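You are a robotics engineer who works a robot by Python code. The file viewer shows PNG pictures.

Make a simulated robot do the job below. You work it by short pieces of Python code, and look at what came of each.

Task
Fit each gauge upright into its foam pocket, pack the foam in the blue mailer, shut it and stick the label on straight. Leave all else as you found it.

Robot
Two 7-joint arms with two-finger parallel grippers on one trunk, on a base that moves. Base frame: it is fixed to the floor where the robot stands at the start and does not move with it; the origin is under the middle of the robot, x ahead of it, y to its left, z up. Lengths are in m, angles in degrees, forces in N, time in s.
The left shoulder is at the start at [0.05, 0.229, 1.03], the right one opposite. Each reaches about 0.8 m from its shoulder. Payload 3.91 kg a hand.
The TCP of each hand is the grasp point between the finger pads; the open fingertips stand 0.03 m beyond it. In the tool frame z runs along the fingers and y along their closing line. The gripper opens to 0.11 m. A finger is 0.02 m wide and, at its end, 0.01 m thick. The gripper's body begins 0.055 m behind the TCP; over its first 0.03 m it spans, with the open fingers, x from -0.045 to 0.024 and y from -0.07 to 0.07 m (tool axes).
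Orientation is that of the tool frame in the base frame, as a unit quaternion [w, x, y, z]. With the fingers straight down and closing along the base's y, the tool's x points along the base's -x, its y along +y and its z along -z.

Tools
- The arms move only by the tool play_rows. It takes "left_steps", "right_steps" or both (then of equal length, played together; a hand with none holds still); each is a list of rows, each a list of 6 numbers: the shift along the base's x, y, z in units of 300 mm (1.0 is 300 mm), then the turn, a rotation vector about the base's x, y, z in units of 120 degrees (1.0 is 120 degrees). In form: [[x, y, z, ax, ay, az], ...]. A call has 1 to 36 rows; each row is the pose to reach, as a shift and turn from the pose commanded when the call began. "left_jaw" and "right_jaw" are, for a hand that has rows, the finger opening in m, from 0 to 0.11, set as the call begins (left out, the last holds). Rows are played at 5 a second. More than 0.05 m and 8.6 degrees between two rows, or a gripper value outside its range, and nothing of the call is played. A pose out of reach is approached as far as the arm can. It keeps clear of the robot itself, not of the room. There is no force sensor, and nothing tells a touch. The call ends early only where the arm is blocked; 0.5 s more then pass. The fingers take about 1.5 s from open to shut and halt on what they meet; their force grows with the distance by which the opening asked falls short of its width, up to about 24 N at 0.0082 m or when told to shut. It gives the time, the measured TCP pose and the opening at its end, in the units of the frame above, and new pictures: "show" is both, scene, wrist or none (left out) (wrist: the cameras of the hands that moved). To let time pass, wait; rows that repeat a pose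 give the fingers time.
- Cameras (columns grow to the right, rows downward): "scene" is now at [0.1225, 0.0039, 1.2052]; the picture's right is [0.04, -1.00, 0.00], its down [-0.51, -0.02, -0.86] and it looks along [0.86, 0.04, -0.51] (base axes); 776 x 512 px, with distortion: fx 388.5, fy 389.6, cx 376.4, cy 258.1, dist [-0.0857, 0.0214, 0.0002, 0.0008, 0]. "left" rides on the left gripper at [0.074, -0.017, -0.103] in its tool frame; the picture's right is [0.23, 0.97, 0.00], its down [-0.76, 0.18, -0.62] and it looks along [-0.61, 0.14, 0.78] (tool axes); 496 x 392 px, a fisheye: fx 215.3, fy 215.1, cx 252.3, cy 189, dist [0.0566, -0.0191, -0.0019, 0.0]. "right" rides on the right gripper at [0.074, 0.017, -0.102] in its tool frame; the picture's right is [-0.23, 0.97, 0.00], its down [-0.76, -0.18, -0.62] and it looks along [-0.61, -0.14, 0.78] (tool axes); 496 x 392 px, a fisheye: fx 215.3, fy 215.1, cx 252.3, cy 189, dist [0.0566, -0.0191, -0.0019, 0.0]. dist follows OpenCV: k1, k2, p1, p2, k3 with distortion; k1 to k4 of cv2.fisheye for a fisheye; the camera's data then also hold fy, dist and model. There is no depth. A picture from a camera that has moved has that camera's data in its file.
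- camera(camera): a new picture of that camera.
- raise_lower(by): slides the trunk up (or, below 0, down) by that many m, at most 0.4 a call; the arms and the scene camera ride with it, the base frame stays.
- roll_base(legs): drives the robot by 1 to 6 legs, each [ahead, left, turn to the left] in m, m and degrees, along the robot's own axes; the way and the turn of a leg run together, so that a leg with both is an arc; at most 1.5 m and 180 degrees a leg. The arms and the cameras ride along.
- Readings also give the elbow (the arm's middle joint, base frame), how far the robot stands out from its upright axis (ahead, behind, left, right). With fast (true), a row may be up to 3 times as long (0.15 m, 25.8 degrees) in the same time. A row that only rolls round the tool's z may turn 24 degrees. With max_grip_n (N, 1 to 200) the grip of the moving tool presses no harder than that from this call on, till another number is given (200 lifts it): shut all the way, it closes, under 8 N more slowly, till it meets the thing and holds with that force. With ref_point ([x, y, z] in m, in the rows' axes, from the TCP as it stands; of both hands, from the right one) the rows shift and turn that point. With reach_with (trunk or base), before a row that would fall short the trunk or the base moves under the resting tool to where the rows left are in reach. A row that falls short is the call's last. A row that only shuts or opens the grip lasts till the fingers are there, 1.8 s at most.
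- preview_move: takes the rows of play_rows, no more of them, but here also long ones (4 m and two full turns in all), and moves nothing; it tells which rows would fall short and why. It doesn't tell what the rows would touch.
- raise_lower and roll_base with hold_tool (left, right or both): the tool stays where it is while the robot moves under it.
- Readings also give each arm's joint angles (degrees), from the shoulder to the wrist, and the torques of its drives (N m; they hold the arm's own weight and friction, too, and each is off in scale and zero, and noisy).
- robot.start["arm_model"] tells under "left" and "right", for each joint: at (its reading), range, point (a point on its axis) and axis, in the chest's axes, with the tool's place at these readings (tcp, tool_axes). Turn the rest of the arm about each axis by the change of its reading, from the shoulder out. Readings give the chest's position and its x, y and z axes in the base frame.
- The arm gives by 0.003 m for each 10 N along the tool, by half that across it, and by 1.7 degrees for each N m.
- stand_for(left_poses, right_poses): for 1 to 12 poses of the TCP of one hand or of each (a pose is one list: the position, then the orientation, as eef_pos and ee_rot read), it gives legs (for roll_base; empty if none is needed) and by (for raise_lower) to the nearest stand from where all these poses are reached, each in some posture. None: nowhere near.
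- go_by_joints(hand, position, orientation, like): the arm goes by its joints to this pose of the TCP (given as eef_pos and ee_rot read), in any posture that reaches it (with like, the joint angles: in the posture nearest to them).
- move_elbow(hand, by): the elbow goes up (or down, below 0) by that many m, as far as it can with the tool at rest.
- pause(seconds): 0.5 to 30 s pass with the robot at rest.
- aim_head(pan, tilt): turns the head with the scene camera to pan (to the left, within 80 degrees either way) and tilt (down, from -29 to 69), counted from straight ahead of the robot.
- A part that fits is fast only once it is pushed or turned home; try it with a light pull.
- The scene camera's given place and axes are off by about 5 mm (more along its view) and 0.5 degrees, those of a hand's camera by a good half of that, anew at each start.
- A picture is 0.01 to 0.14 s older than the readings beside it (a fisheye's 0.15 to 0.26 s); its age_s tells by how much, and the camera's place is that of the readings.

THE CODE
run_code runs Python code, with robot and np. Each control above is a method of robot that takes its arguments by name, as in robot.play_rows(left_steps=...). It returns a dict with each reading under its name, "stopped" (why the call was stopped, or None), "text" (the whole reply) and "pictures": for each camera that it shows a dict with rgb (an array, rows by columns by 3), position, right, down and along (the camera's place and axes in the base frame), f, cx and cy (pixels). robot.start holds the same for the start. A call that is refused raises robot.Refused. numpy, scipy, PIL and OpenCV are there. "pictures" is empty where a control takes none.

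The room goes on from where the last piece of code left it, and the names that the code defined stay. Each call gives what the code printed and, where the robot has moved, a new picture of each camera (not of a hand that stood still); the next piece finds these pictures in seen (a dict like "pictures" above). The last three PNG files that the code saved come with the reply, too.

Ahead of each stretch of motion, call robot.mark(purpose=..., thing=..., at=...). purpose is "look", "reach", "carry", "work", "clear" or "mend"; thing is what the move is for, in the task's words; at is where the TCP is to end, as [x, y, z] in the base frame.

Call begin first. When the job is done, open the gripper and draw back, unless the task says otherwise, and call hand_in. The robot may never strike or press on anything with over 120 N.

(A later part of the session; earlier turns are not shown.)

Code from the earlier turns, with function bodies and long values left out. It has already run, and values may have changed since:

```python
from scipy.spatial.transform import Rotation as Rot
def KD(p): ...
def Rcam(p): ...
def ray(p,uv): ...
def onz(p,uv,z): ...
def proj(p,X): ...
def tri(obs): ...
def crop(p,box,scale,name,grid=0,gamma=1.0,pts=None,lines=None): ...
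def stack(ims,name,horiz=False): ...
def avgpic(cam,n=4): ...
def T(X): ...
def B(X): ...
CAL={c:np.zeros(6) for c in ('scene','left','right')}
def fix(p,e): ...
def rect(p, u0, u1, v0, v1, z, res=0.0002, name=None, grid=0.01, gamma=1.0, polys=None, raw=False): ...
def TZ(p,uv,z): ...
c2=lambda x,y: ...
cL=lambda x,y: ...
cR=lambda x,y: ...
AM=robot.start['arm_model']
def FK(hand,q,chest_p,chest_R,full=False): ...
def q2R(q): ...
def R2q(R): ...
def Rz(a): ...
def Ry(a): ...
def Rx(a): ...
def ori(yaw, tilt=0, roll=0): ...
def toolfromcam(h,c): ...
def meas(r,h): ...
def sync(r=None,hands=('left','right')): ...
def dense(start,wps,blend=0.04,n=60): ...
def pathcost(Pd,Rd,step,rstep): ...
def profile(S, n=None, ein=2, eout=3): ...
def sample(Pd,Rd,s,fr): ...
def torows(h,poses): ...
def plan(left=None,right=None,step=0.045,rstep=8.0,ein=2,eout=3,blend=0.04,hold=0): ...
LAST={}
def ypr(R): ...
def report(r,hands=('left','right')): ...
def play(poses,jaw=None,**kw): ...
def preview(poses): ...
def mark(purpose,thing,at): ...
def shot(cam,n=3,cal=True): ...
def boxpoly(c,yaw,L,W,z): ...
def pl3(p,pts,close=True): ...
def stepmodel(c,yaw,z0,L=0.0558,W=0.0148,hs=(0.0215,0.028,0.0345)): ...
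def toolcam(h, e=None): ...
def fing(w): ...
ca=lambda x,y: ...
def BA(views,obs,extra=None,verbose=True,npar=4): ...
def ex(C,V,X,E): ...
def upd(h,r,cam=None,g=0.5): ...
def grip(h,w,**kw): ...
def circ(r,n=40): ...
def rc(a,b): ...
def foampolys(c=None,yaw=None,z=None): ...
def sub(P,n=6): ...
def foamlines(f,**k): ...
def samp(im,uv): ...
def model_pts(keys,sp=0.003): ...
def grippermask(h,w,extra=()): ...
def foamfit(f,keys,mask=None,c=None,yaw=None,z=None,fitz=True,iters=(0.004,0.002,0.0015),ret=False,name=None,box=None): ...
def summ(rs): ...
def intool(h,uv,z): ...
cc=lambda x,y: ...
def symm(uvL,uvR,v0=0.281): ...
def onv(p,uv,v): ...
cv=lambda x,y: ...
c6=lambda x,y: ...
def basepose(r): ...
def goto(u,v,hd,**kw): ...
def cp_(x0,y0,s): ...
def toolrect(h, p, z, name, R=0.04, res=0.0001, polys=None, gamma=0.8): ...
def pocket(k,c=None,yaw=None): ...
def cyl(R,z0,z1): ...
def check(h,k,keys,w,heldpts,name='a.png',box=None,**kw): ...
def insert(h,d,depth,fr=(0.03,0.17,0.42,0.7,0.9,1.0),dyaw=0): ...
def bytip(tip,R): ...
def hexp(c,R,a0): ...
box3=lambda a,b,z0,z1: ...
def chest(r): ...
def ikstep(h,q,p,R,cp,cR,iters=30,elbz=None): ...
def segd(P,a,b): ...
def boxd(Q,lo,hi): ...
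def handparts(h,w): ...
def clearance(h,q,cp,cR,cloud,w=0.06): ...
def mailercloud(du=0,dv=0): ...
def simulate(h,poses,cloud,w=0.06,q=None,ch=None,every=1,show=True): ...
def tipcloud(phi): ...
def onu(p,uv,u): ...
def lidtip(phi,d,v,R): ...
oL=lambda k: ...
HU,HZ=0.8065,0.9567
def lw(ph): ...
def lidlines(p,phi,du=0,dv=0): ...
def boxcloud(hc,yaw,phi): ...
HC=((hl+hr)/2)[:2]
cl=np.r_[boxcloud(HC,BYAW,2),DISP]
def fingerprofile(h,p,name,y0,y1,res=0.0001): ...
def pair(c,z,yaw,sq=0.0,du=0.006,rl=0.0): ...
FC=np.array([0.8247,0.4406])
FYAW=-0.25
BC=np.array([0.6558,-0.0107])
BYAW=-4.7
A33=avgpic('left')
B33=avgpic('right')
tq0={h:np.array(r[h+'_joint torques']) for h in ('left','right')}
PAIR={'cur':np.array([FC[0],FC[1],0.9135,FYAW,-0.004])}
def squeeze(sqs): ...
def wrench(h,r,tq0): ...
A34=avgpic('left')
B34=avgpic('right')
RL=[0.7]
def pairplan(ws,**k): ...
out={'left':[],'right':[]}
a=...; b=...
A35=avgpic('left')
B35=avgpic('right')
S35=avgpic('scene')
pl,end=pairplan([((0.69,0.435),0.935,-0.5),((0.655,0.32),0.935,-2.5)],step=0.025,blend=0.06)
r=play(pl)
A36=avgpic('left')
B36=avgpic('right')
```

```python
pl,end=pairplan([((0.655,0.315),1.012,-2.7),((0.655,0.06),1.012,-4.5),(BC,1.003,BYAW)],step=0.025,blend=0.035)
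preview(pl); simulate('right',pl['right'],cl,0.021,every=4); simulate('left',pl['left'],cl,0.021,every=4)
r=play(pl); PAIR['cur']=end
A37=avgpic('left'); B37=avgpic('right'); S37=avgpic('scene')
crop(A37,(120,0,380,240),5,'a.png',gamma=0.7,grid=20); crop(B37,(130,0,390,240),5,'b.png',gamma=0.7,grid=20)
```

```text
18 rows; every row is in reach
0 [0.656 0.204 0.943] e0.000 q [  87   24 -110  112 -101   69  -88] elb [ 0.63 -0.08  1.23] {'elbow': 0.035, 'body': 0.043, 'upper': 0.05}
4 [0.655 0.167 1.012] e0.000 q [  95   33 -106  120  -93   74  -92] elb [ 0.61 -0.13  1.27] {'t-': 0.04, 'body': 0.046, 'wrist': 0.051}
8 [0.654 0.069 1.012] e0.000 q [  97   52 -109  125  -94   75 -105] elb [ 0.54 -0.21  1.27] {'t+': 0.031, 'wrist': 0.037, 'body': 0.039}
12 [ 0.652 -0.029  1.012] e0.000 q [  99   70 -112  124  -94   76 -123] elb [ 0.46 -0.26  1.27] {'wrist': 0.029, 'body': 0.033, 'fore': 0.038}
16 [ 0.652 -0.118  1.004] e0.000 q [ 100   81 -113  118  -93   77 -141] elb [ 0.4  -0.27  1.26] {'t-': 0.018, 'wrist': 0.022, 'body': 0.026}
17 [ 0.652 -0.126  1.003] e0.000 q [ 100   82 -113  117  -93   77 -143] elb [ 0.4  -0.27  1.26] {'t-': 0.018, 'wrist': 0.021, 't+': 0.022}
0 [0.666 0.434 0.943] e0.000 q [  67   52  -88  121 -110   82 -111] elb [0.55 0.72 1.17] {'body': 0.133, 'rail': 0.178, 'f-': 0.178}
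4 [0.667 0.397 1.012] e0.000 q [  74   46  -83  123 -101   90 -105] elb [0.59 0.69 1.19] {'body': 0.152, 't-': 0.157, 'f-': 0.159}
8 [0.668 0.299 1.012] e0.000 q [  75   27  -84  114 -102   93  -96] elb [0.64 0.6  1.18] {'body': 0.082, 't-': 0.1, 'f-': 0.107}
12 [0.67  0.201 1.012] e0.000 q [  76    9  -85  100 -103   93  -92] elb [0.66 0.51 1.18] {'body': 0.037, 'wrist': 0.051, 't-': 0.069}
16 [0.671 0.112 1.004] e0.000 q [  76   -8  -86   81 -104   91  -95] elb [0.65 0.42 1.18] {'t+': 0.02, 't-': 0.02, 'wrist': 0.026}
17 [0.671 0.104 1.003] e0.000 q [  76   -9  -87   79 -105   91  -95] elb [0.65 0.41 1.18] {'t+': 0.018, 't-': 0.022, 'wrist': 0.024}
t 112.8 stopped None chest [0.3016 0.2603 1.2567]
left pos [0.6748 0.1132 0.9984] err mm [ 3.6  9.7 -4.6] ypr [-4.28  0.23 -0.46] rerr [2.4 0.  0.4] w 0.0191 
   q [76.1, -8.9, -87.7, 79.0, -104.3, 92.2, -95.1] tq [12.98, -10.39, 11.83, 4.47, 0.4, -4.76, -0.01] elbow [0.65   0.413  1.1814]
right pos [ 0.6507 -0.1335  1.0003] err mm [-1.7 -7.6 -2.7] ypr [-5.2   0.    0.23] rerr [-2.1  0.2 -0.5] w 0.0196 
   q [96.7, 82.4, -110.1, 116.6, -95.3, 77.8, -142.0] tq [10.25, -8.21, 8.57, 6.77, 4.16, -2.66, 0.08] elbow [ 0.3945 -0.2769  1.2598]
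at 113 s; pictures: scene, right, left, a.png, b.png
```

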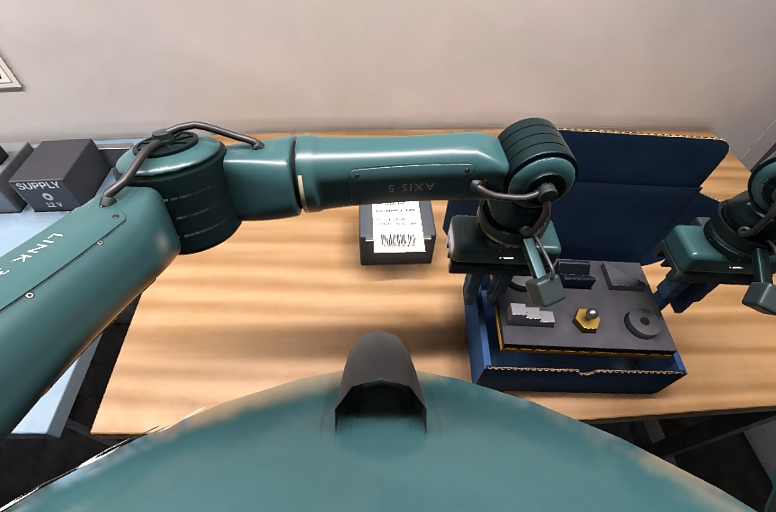

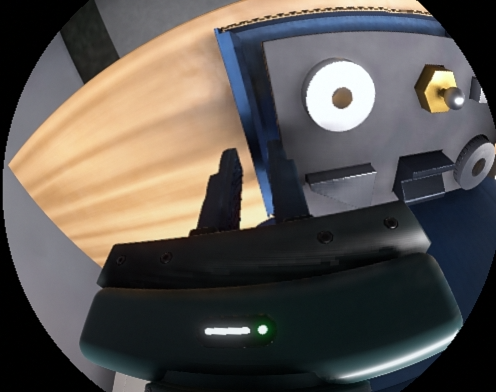

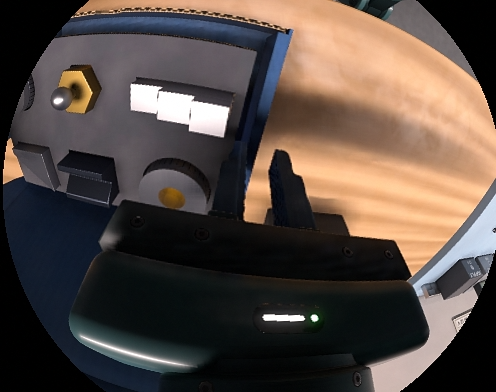

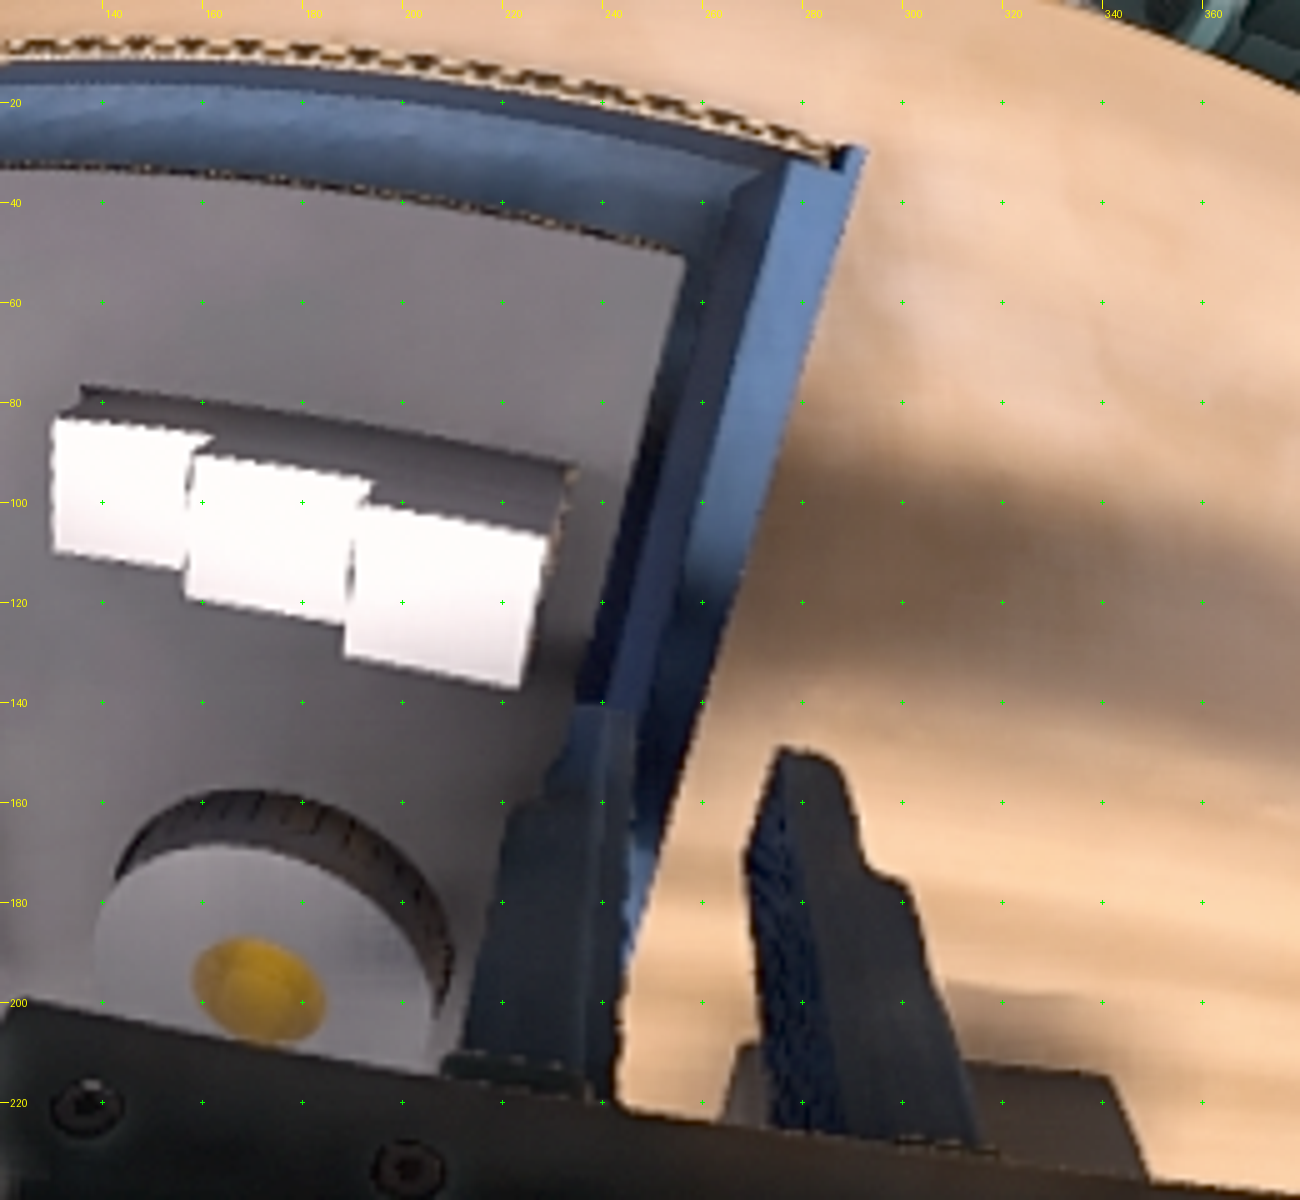

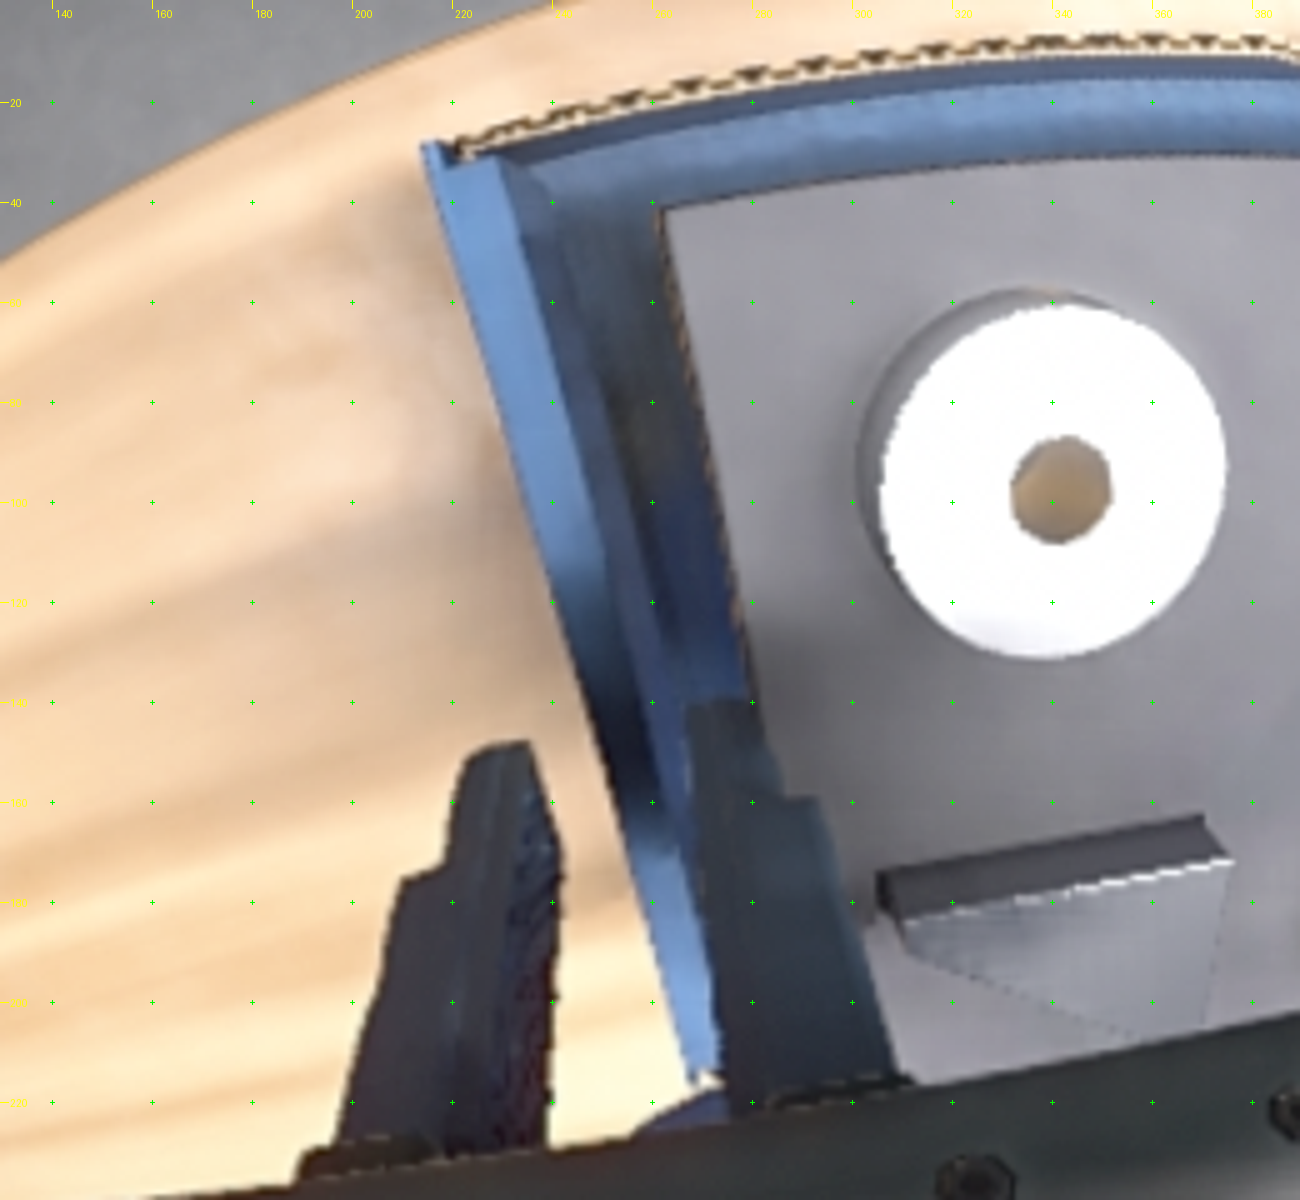

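```python
for h,A,pts_,cp0 in (('left',A37,dict(in1=(786,162),in2=(680,590),out1=(868,150),out2=(740,590),front=(500,85)),cp_(120,0,5)),('right',B37,dict(in1=(498,158),in2=(604,550),in3=(678,850),out1=(421,145),out2=(543,550),out3=(625,850),front=(800,80)),cp_(130,0,5))):
    pt,Rt=toolfromcam(h,A); f=fix(A,CAL[h]); print(h,pt,ypr(Rt))
    for n,xy in pts_.items():
        P=TZ(f,cp0(*xy),0.9567); print('  ',n,np.round(Rz(BYAW).T@(P-pt)*1000,1))
    xy=(688,258) if h=='left' else (663,210)
    P=TZ(f,cp0(*xy),pt[2]-0.0125); print('   foam corner',np.round(Rz(BYAW).T@(P-pt)*1000,1))
```

```text
left [0.6752 0.1137 0.9986] [-4.46  0.12 -0.57]
   in1 [-85.4  -7.8 -41.9]
   in2 [-25.1  -6.9 -41.9]
   out1 [-89.9   1.6 -41.9]
   out2 [-27.1   1.4 -41.9]
   front [-87.5 -44.2 -41.9]
   foam corner [-71.2 -17.8 -12.5]
right [ 0.6517 -0.1343  1.0008] [-5.27  0.15  0.07]
   in1 [-83.3   4.7 -44.1]
   in2 [-29.    4.7 -44.1]
   in3 [ 22.3   4.5 -44.1]
   out1 [-87.7  -4.  -44.1]
   out2 [-31.   -3.5 -44.1]
   out3 [ 20.3  -3.9 -44.1]
   front [-85.1  42.7 -44.1]
   foam corner [-72.1  21.4 -12.5]
at 113 s; pictures: none, as the robot has not moved
```

```python
c2_=BC+Rz(BYAW)[:2,:2]@[0.006,-0.0013]
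pl,end=pairplan([(c2_,0.996,BYAW),(c2_,0.9165,BYAW)],step=0.013,blend=0.003,ein=2)
r=play(pl); PAIR['cur']=end
A38=avgpic('left'); B38=avgpic('right'); S38=avgpic('scene')
print({h:np.round(wrench(h,r,tq0[h]),1) for h in tq0})
stack([crop(A38,(0,0,330,240),2.3,None,gamma=0.6),crop(B38,(166,0,496,240),2.3,None,gamma=0.6)],'a.png',True)
```

```text
t 114.8 stopped None chest [0.3027 0.2613 1.2561]
left pos [0.6806 0.1104 0.9158] err mm [ 3.5  8.6 -0.7] ypr [-4.4  -0.11  0.  ] rerr [ 1.9 -0.3  0.3] w 0.0191 
   q [68.7, -10.1, -93.7, 71.4, -110.0, 83.8, -99.3] tq [7.67, -11.41, 8.82, 5.45, 0.93, -4.42, 0.06] elbow [0.6363 0.4036 1.1456]
right pos [ 0.6575 -0.1382  0.9177] err mm [ -0.7 -10.5   1.2] ypr [-5.09  0.    0.11] rerr [-2.   0.2 -0.4] w 0.0196 
   q [90.1, 76.0, -118.9, 109.2, -100.1, 63.0, -141.1] tq [8.31, -8.36, 7.22, 7.94, 3.47, -3.05, 0.06] elbow [ 0.4242 -0.2699  1.2458]
{'left': array([ -4.1, -22.2,  -4.4]), 'right': array([  1.6,  24.3, -11.8])}
at 115 s; pictures: scene, right, left, a.png
```

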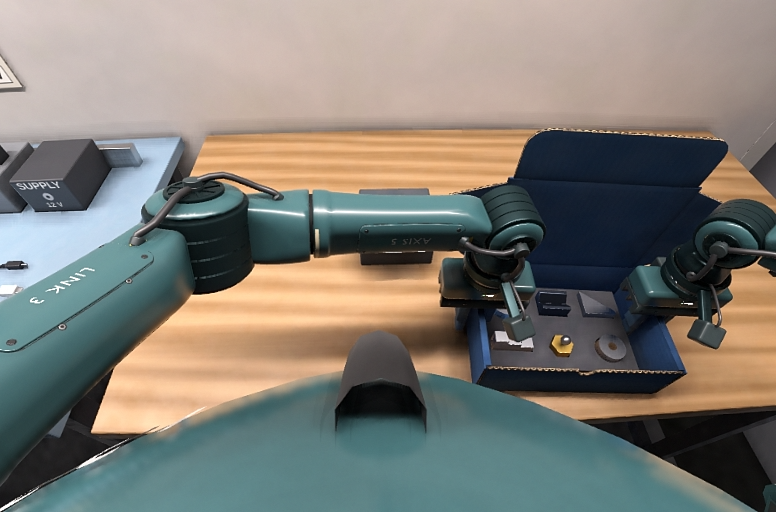

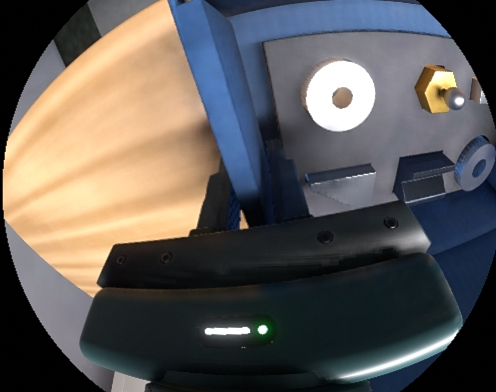

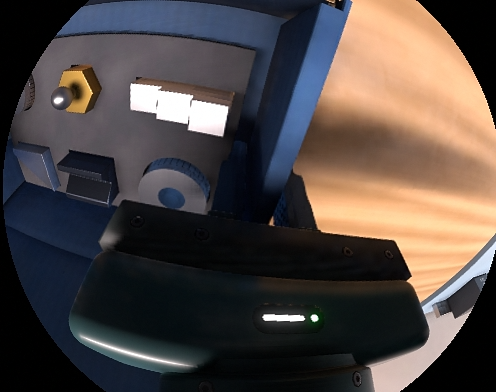

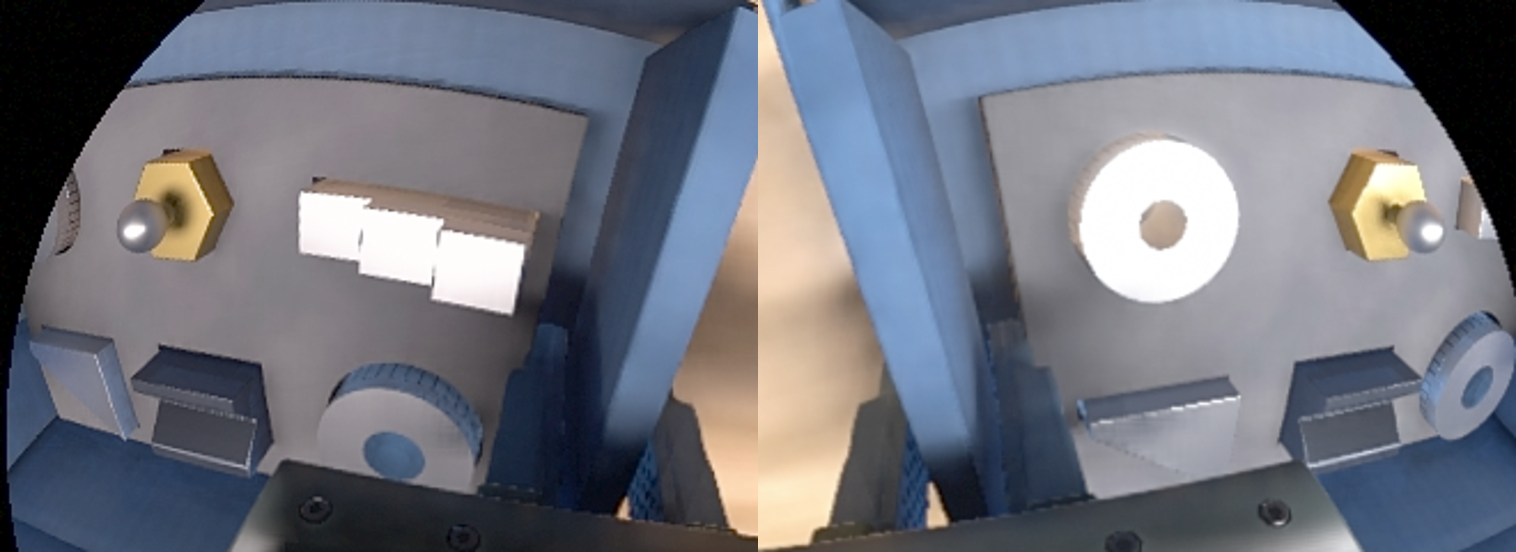

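```python
out={'left':[],'right':[]}
c=PAIR['cur']
for sq,rl,z in ((0.007,1.2,0.9165),(0.002,0.4,0.9165),(-0.001,0.0,0.917),(-0.001,0,0.93),(-0.001,0,0.955),(-0.001,0,0.985),(-0.001,0,1.005),(-0.001,0,1.015)):
    a,b=pair(c[:2],z,c[3],sq,rl=rl); out['left'].append(a); out['right'].append(b)
mark('clear','foam',out['left'][-1][0])
r=play(out)
A39=avgpic('left'); B39=avgpic('right'); S39=avgpic('scene')
stack([crop(A39,(0,0,330,240),2.3,None,gamma=0.6),crop(B39,(166,0,496,240),2.3,None,gamma=0.6)],'a.png',True)
g=fix(S39,CAL['scene']); crop(g,(440,230,720,400),5,'b.png',gamma=0.6,grid=20)
```

```text
t 116.9 stopped None chest [0.303  0.2611 1.2557]
left pos [0.6774 0.1159 1.015 ] err mm [-0.8  1.2  0. ] ypr [-4.74 -0.11  0.  ] rerr [-0.  -0.1 -0. ] w 0.0236 
   q [78.0, -8.2, -86.8, 80.0, -102.7, 92.7, -95.2] tq [11.11, -1.7, 6.34, 1.41, 0.05, 0.0, -0.1] elbow [0.6521 0.4151 1.1908]
right pos [ 0.6572 -0.14    1.0156] err mm [0.1 0.6 0.6] ypr [-4.86  0.11 -0.  ] rerr [ 0.   0.1 -0.2] w 0.0245 
   q [99.1, 82.3, -109.5, 115.2, -93.3, 80.2, -144.1] tq [8.2, -1.75, 5.68, -0.46, -0.03, 0.06, 0.13] elbow [ 0.3935 -0.275   1.2583]
at 117 s; pictures: scene, right, left, a.png, b.png
```

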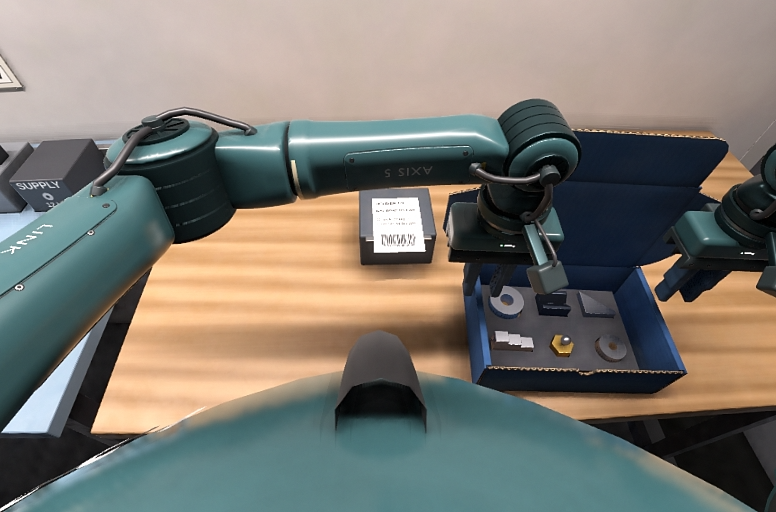

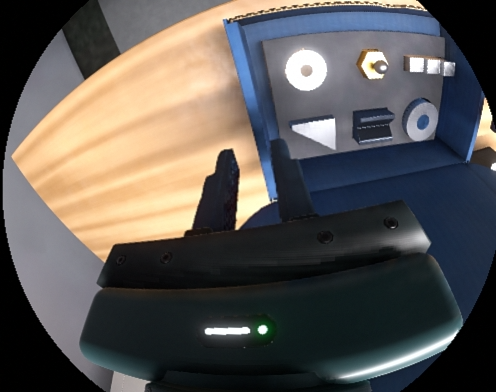

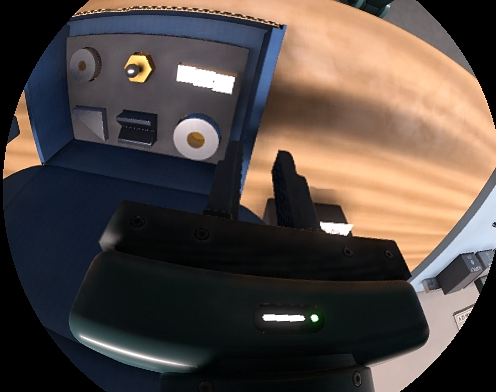

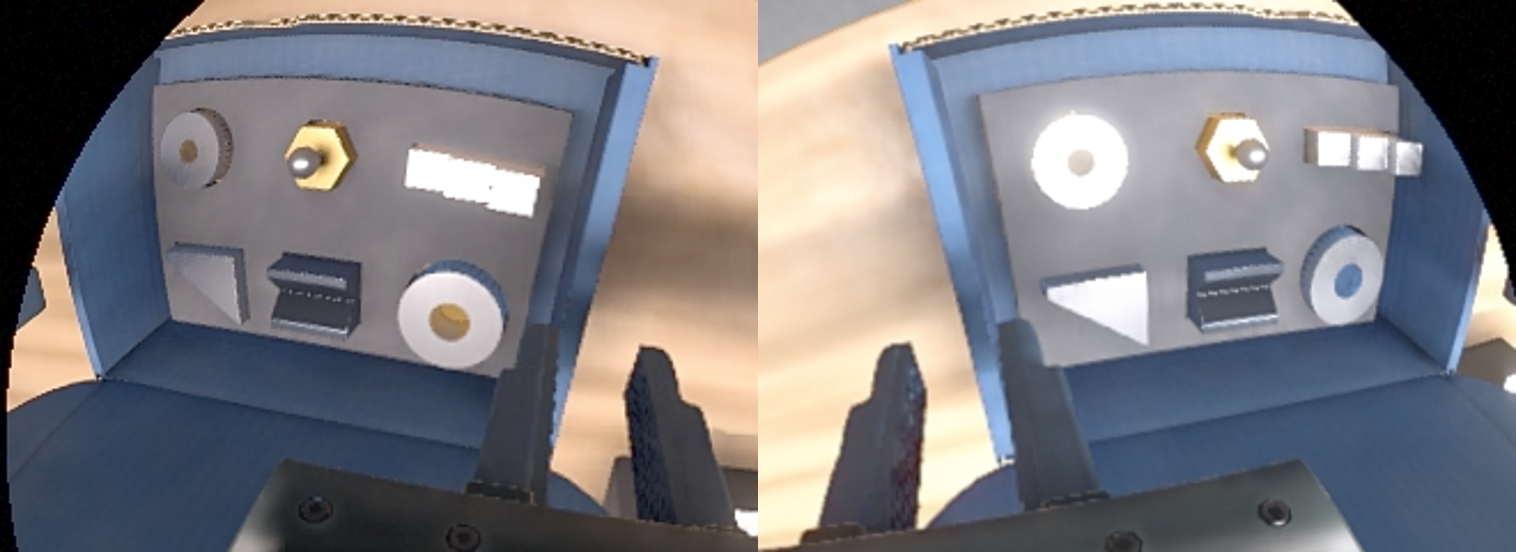

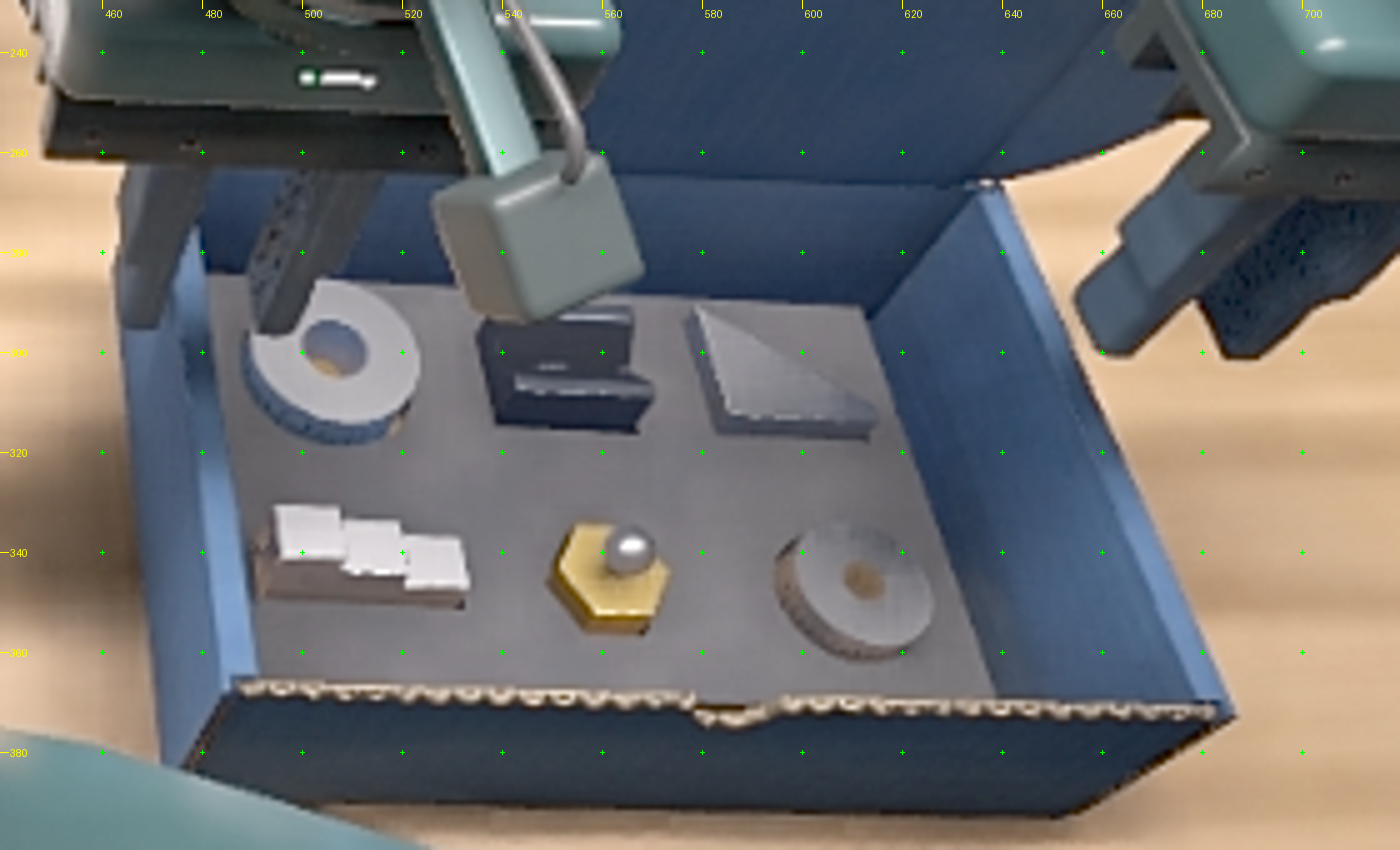

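```python
import inspect
from PIL import Image
for cam_ in ['scene','left','right']:
    rr=robot.camera(camera=cam_)
    Image.fromarray(rr['pictures'][cam_]['rgb']).resize((int(rr['pictures'][cam_]['rgb'].shape[1]*1.6),int(rr['pictures'][cam_]['rgb'].shape[0]*1.6))).save(f'now_{cam_}.png')
print(rr['text'])
```

```text
taken
at 117 s; pictures: now_scene.png, now_left.png, now_right.png
```

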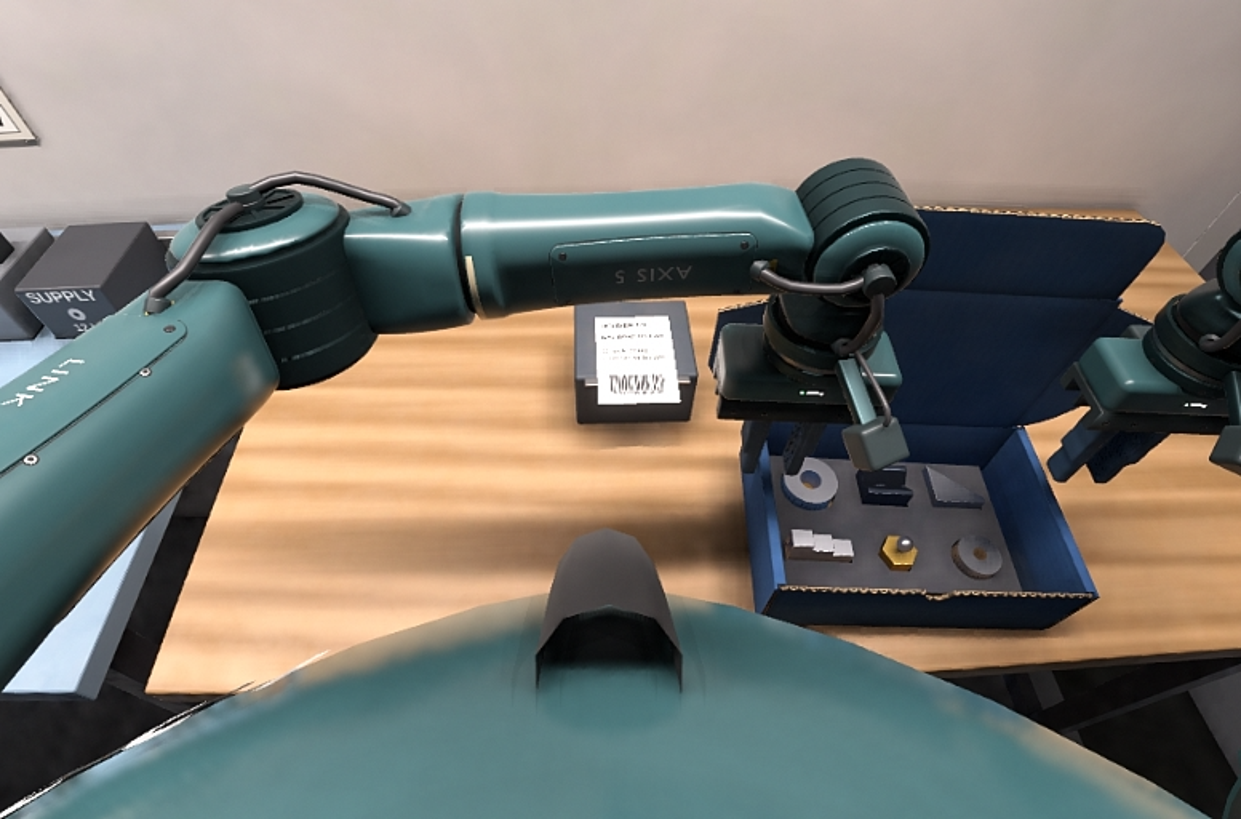

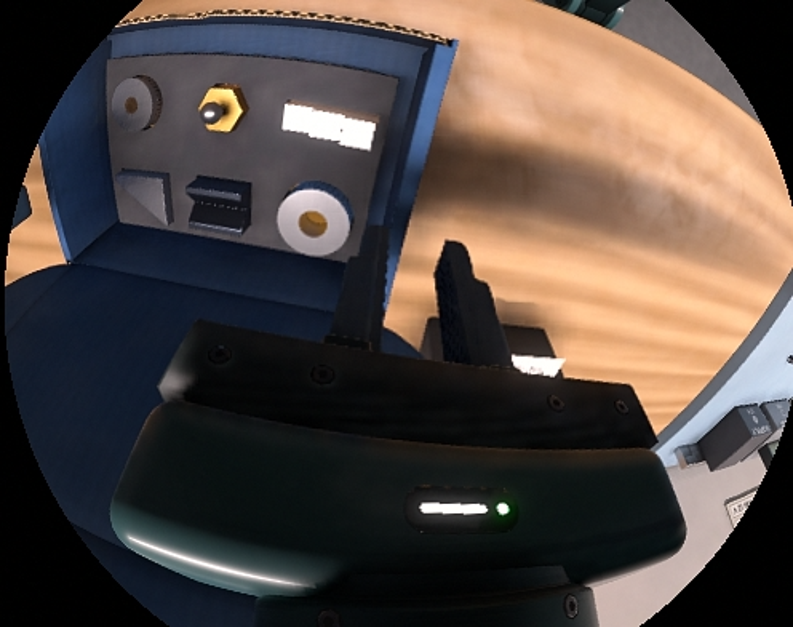

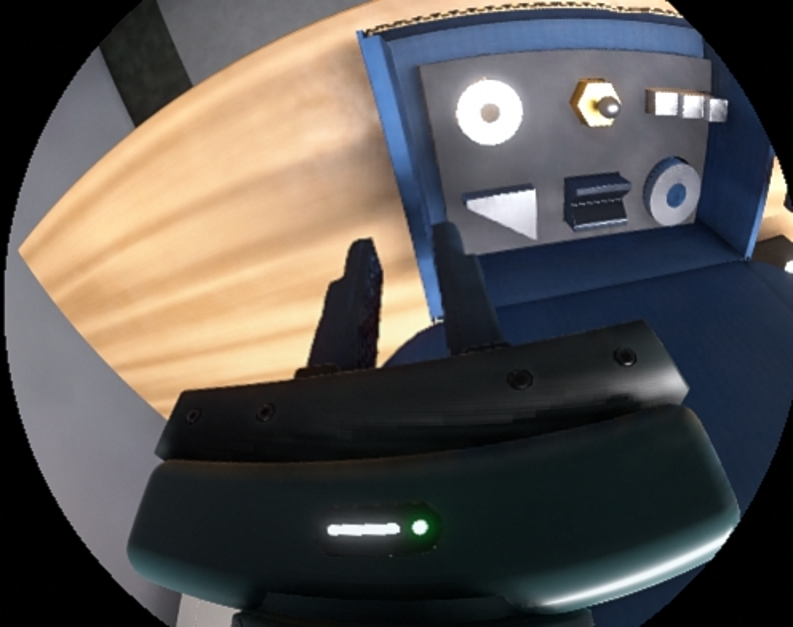

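```python
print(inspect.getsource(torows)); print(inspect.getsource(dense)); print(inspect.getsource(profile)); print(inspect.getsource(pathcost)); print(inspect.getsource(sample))
print(HC,BYAW,HZ)
MB=dict(hc=np.array([0.7345,-0.0168,0.9567]),yaw=-4.7,L=0.157,W=0.1145,F=0.067,E=0.063)
def BX(a,y,h): return MB['hc']+Rz(MB['yaw'])@np.array([-a,y,h])
def toBX(X):
    q=(np.array(X)-MB['hc'])@Rz(MB['yaw']); return q*[-1,1,1]
def RL(phi): return Rz(MB['yaw'])@Ry(-phi)       # lid frame: x = outside (back), y left, z along lid
def LP(phi,d,y,n=0): return MB['hc']+RL(phi)@np.array([n,y,d])   # n>0 = outside
def RW(s,phi,psi): return RL(phi)@Rz(s*psi)
def WP(s,phi,psi,d,e,n=0): return LP(phi,d,s*MB['W'])+RW(s,phi,psi)@np.array([n,s*e,0])
def RF(phi,chi): return RL(phi+chi)
def FP(phi,chi,t,y,n=0): return LP(phi,MB['L'],y)+RF(phi,chi)@np.array([n,0,t])
def wingout(): 
    return [(0.063-0.063*np.cos(t),0.063*np.sin(t)) for t in np.radians(np.arange(0,91,15))]+[(0.128,0.063),(0.152,0)]
def mcloud(phi,pl,pr,chi,parts='blwf',st=0.008):
    P=[]
    if 'b' in parts:
        for a in np.arange(0,0.163,st):
            for y in (0.118,0.127,-0.118,-0.127):
                for h in (0,-0.025,-0.05): P.append(BX(a,y,h))
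        for y in np.arange(-0.127,0.128,st):
            for h in (0,-0.025,-0.05): P+= [BX(0.162,y,h),BX(0,y,h)]
    if 'l' in parts:
        for d in np.linspace(0,0.157,17):
            for y in np.linspace(-0.1145,0.1145,24): P.append(LP(phi,d,y))
    for s,ps,k in ((1,pl,'L'),(-1,pr,'R')):
        if 'w' in parts or k in parts:
            for e in np.linspace(0,0.063,9):
                for d in np.linspace(0.063-np.sqrt(max(0.063**2-e*e,0)),0.152-0.39*e,14): P.append(WP(s,phi,ps,d,e))
    if 'f' in parts:
        for t in np.linspace(0,0.067,9):
            for y in np.linspace(-0.11,0.11,24): P.append(FP(phi,chi,t,y))
    return np.array(P)
def mlines(p,phi,pl,pr,chi):
    L=[[LP(phi,0,.1145),LP(phi,.157,.1145),LP(phi,.157,-.1145),LP(phi,0,-.1145),LP(phi,0,.1145)],
       [FP(phi,chi,0,.112),FP(phi,chi,.067,.108),FP(phi,chi,.067,-.108),FP(phi,chi,0,-.112)],
       [WP(1,phi,pl,d,e) for d,e in wingout()],[WP(-1,phi,pr,d,e) for d,e in wingout()],
       [BX(0,.127,0),BX(.162,.127,0),BX(.162,-.127,0),BX(0,-.127,0)]]
    return [pl3(p,sub(P)) for P in L]
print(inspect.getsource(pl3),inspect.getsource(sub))
print(Ry(30), LP(30,0.1,0)-MB['hc'], WP(1,0,90,0.1,0.06)-MB['hc'])
print(CAL.keys())
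for h in AM: print(h,np.round(AM[h]['point'],3))
PS=fix(avgpic('scene'),CAL['scene']); PL=fix(avgpic('left'),CAL['left']); PR=fix(avgpic('right'),CAL['right'])
crop(PS,(420,100,776,420),3,'a.png',gamma=0.6,lines=mlines(PS,2,0,0,0))
crop(PL,(0,0,330,392),3,'b.png',gamma=0.6,lines=mlines(PL,2,0,0,0))
crop(PR,(166,0,496,392),3,'c.png',gamma=0.6,lines=mlines(PR,2,0,0,0))
```

```text
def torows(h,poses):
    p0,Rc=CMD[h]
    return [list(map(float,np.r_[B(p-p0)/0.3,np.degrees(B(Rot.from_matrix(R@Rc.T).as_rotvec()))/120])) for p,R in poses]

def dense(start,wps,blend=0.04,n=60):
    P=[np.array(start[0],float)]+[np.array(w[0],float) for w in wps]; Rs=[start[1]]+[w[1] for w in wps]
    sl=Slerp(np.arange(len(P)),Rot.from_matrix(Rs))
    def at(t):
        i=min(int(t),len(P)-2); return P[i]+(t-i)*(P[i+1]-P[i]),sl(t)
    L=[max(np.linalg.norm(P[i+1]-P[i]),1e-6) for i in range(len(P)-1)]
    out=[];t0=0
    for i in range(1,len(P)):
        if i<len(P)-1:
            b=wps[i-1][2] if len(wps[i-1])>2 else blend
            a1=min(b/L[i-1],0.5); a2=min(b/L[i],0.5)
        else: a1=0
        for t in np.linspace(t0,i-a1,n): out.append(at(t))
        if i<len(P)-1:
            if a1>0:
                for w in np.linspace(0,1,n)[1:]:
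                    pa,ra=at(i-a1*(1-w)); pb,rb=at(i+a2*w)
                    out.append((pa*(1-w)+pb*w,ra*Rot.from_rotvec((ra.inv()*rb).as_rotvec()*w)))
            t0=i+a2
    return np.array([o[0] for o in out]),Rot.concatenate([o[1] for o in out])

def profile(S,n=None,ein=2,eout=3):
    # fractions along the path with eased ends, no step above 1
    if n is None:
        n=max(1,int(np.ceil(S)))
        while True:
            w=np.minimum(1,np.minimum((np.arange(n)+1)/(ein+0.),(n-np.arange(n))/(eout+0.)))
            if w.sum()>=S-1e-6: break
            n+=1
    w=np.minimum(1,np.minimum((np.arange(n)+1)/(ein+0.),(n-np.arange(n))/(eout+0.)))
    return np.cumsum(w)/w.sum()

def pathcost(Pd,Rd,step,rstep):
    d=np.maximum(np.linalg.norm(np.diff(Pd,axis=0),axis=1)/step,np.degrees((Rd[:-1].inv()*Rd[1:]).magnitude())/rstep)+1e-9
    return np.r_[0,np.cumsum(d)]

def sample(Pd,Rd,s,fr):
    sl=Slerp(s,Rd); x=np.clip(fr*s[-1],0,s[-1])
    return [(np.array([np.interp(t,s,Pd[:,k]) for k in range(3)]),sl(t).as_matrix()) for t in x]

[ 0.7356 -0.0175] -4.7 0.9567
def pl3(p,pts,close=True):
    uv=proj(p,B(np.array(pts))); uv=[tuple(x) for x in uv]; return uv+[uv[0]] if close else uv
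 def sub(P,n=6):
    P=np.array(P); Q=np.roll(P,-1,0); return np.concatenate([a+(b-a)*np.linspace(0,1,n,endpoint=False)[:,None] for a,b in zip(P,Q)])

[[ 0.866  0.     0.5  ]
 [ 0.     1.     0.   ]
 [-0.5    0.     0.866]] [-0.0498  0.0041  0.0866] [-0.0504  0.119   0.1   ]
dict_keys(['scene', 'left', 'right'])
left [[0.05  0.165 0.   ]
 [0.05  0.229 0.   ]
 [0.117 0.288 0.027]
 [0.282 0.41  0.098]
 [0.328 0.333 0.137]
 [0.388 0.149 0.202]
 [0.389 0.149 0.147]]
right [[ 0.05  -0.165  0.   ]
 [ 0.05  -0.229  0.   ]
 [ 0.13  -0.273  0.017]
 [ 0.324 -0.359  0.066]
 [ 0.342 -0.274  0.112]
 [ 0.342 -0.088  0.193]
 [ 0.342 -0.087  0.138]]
at 117 s; pictures: a.png, b.png, c.png
```

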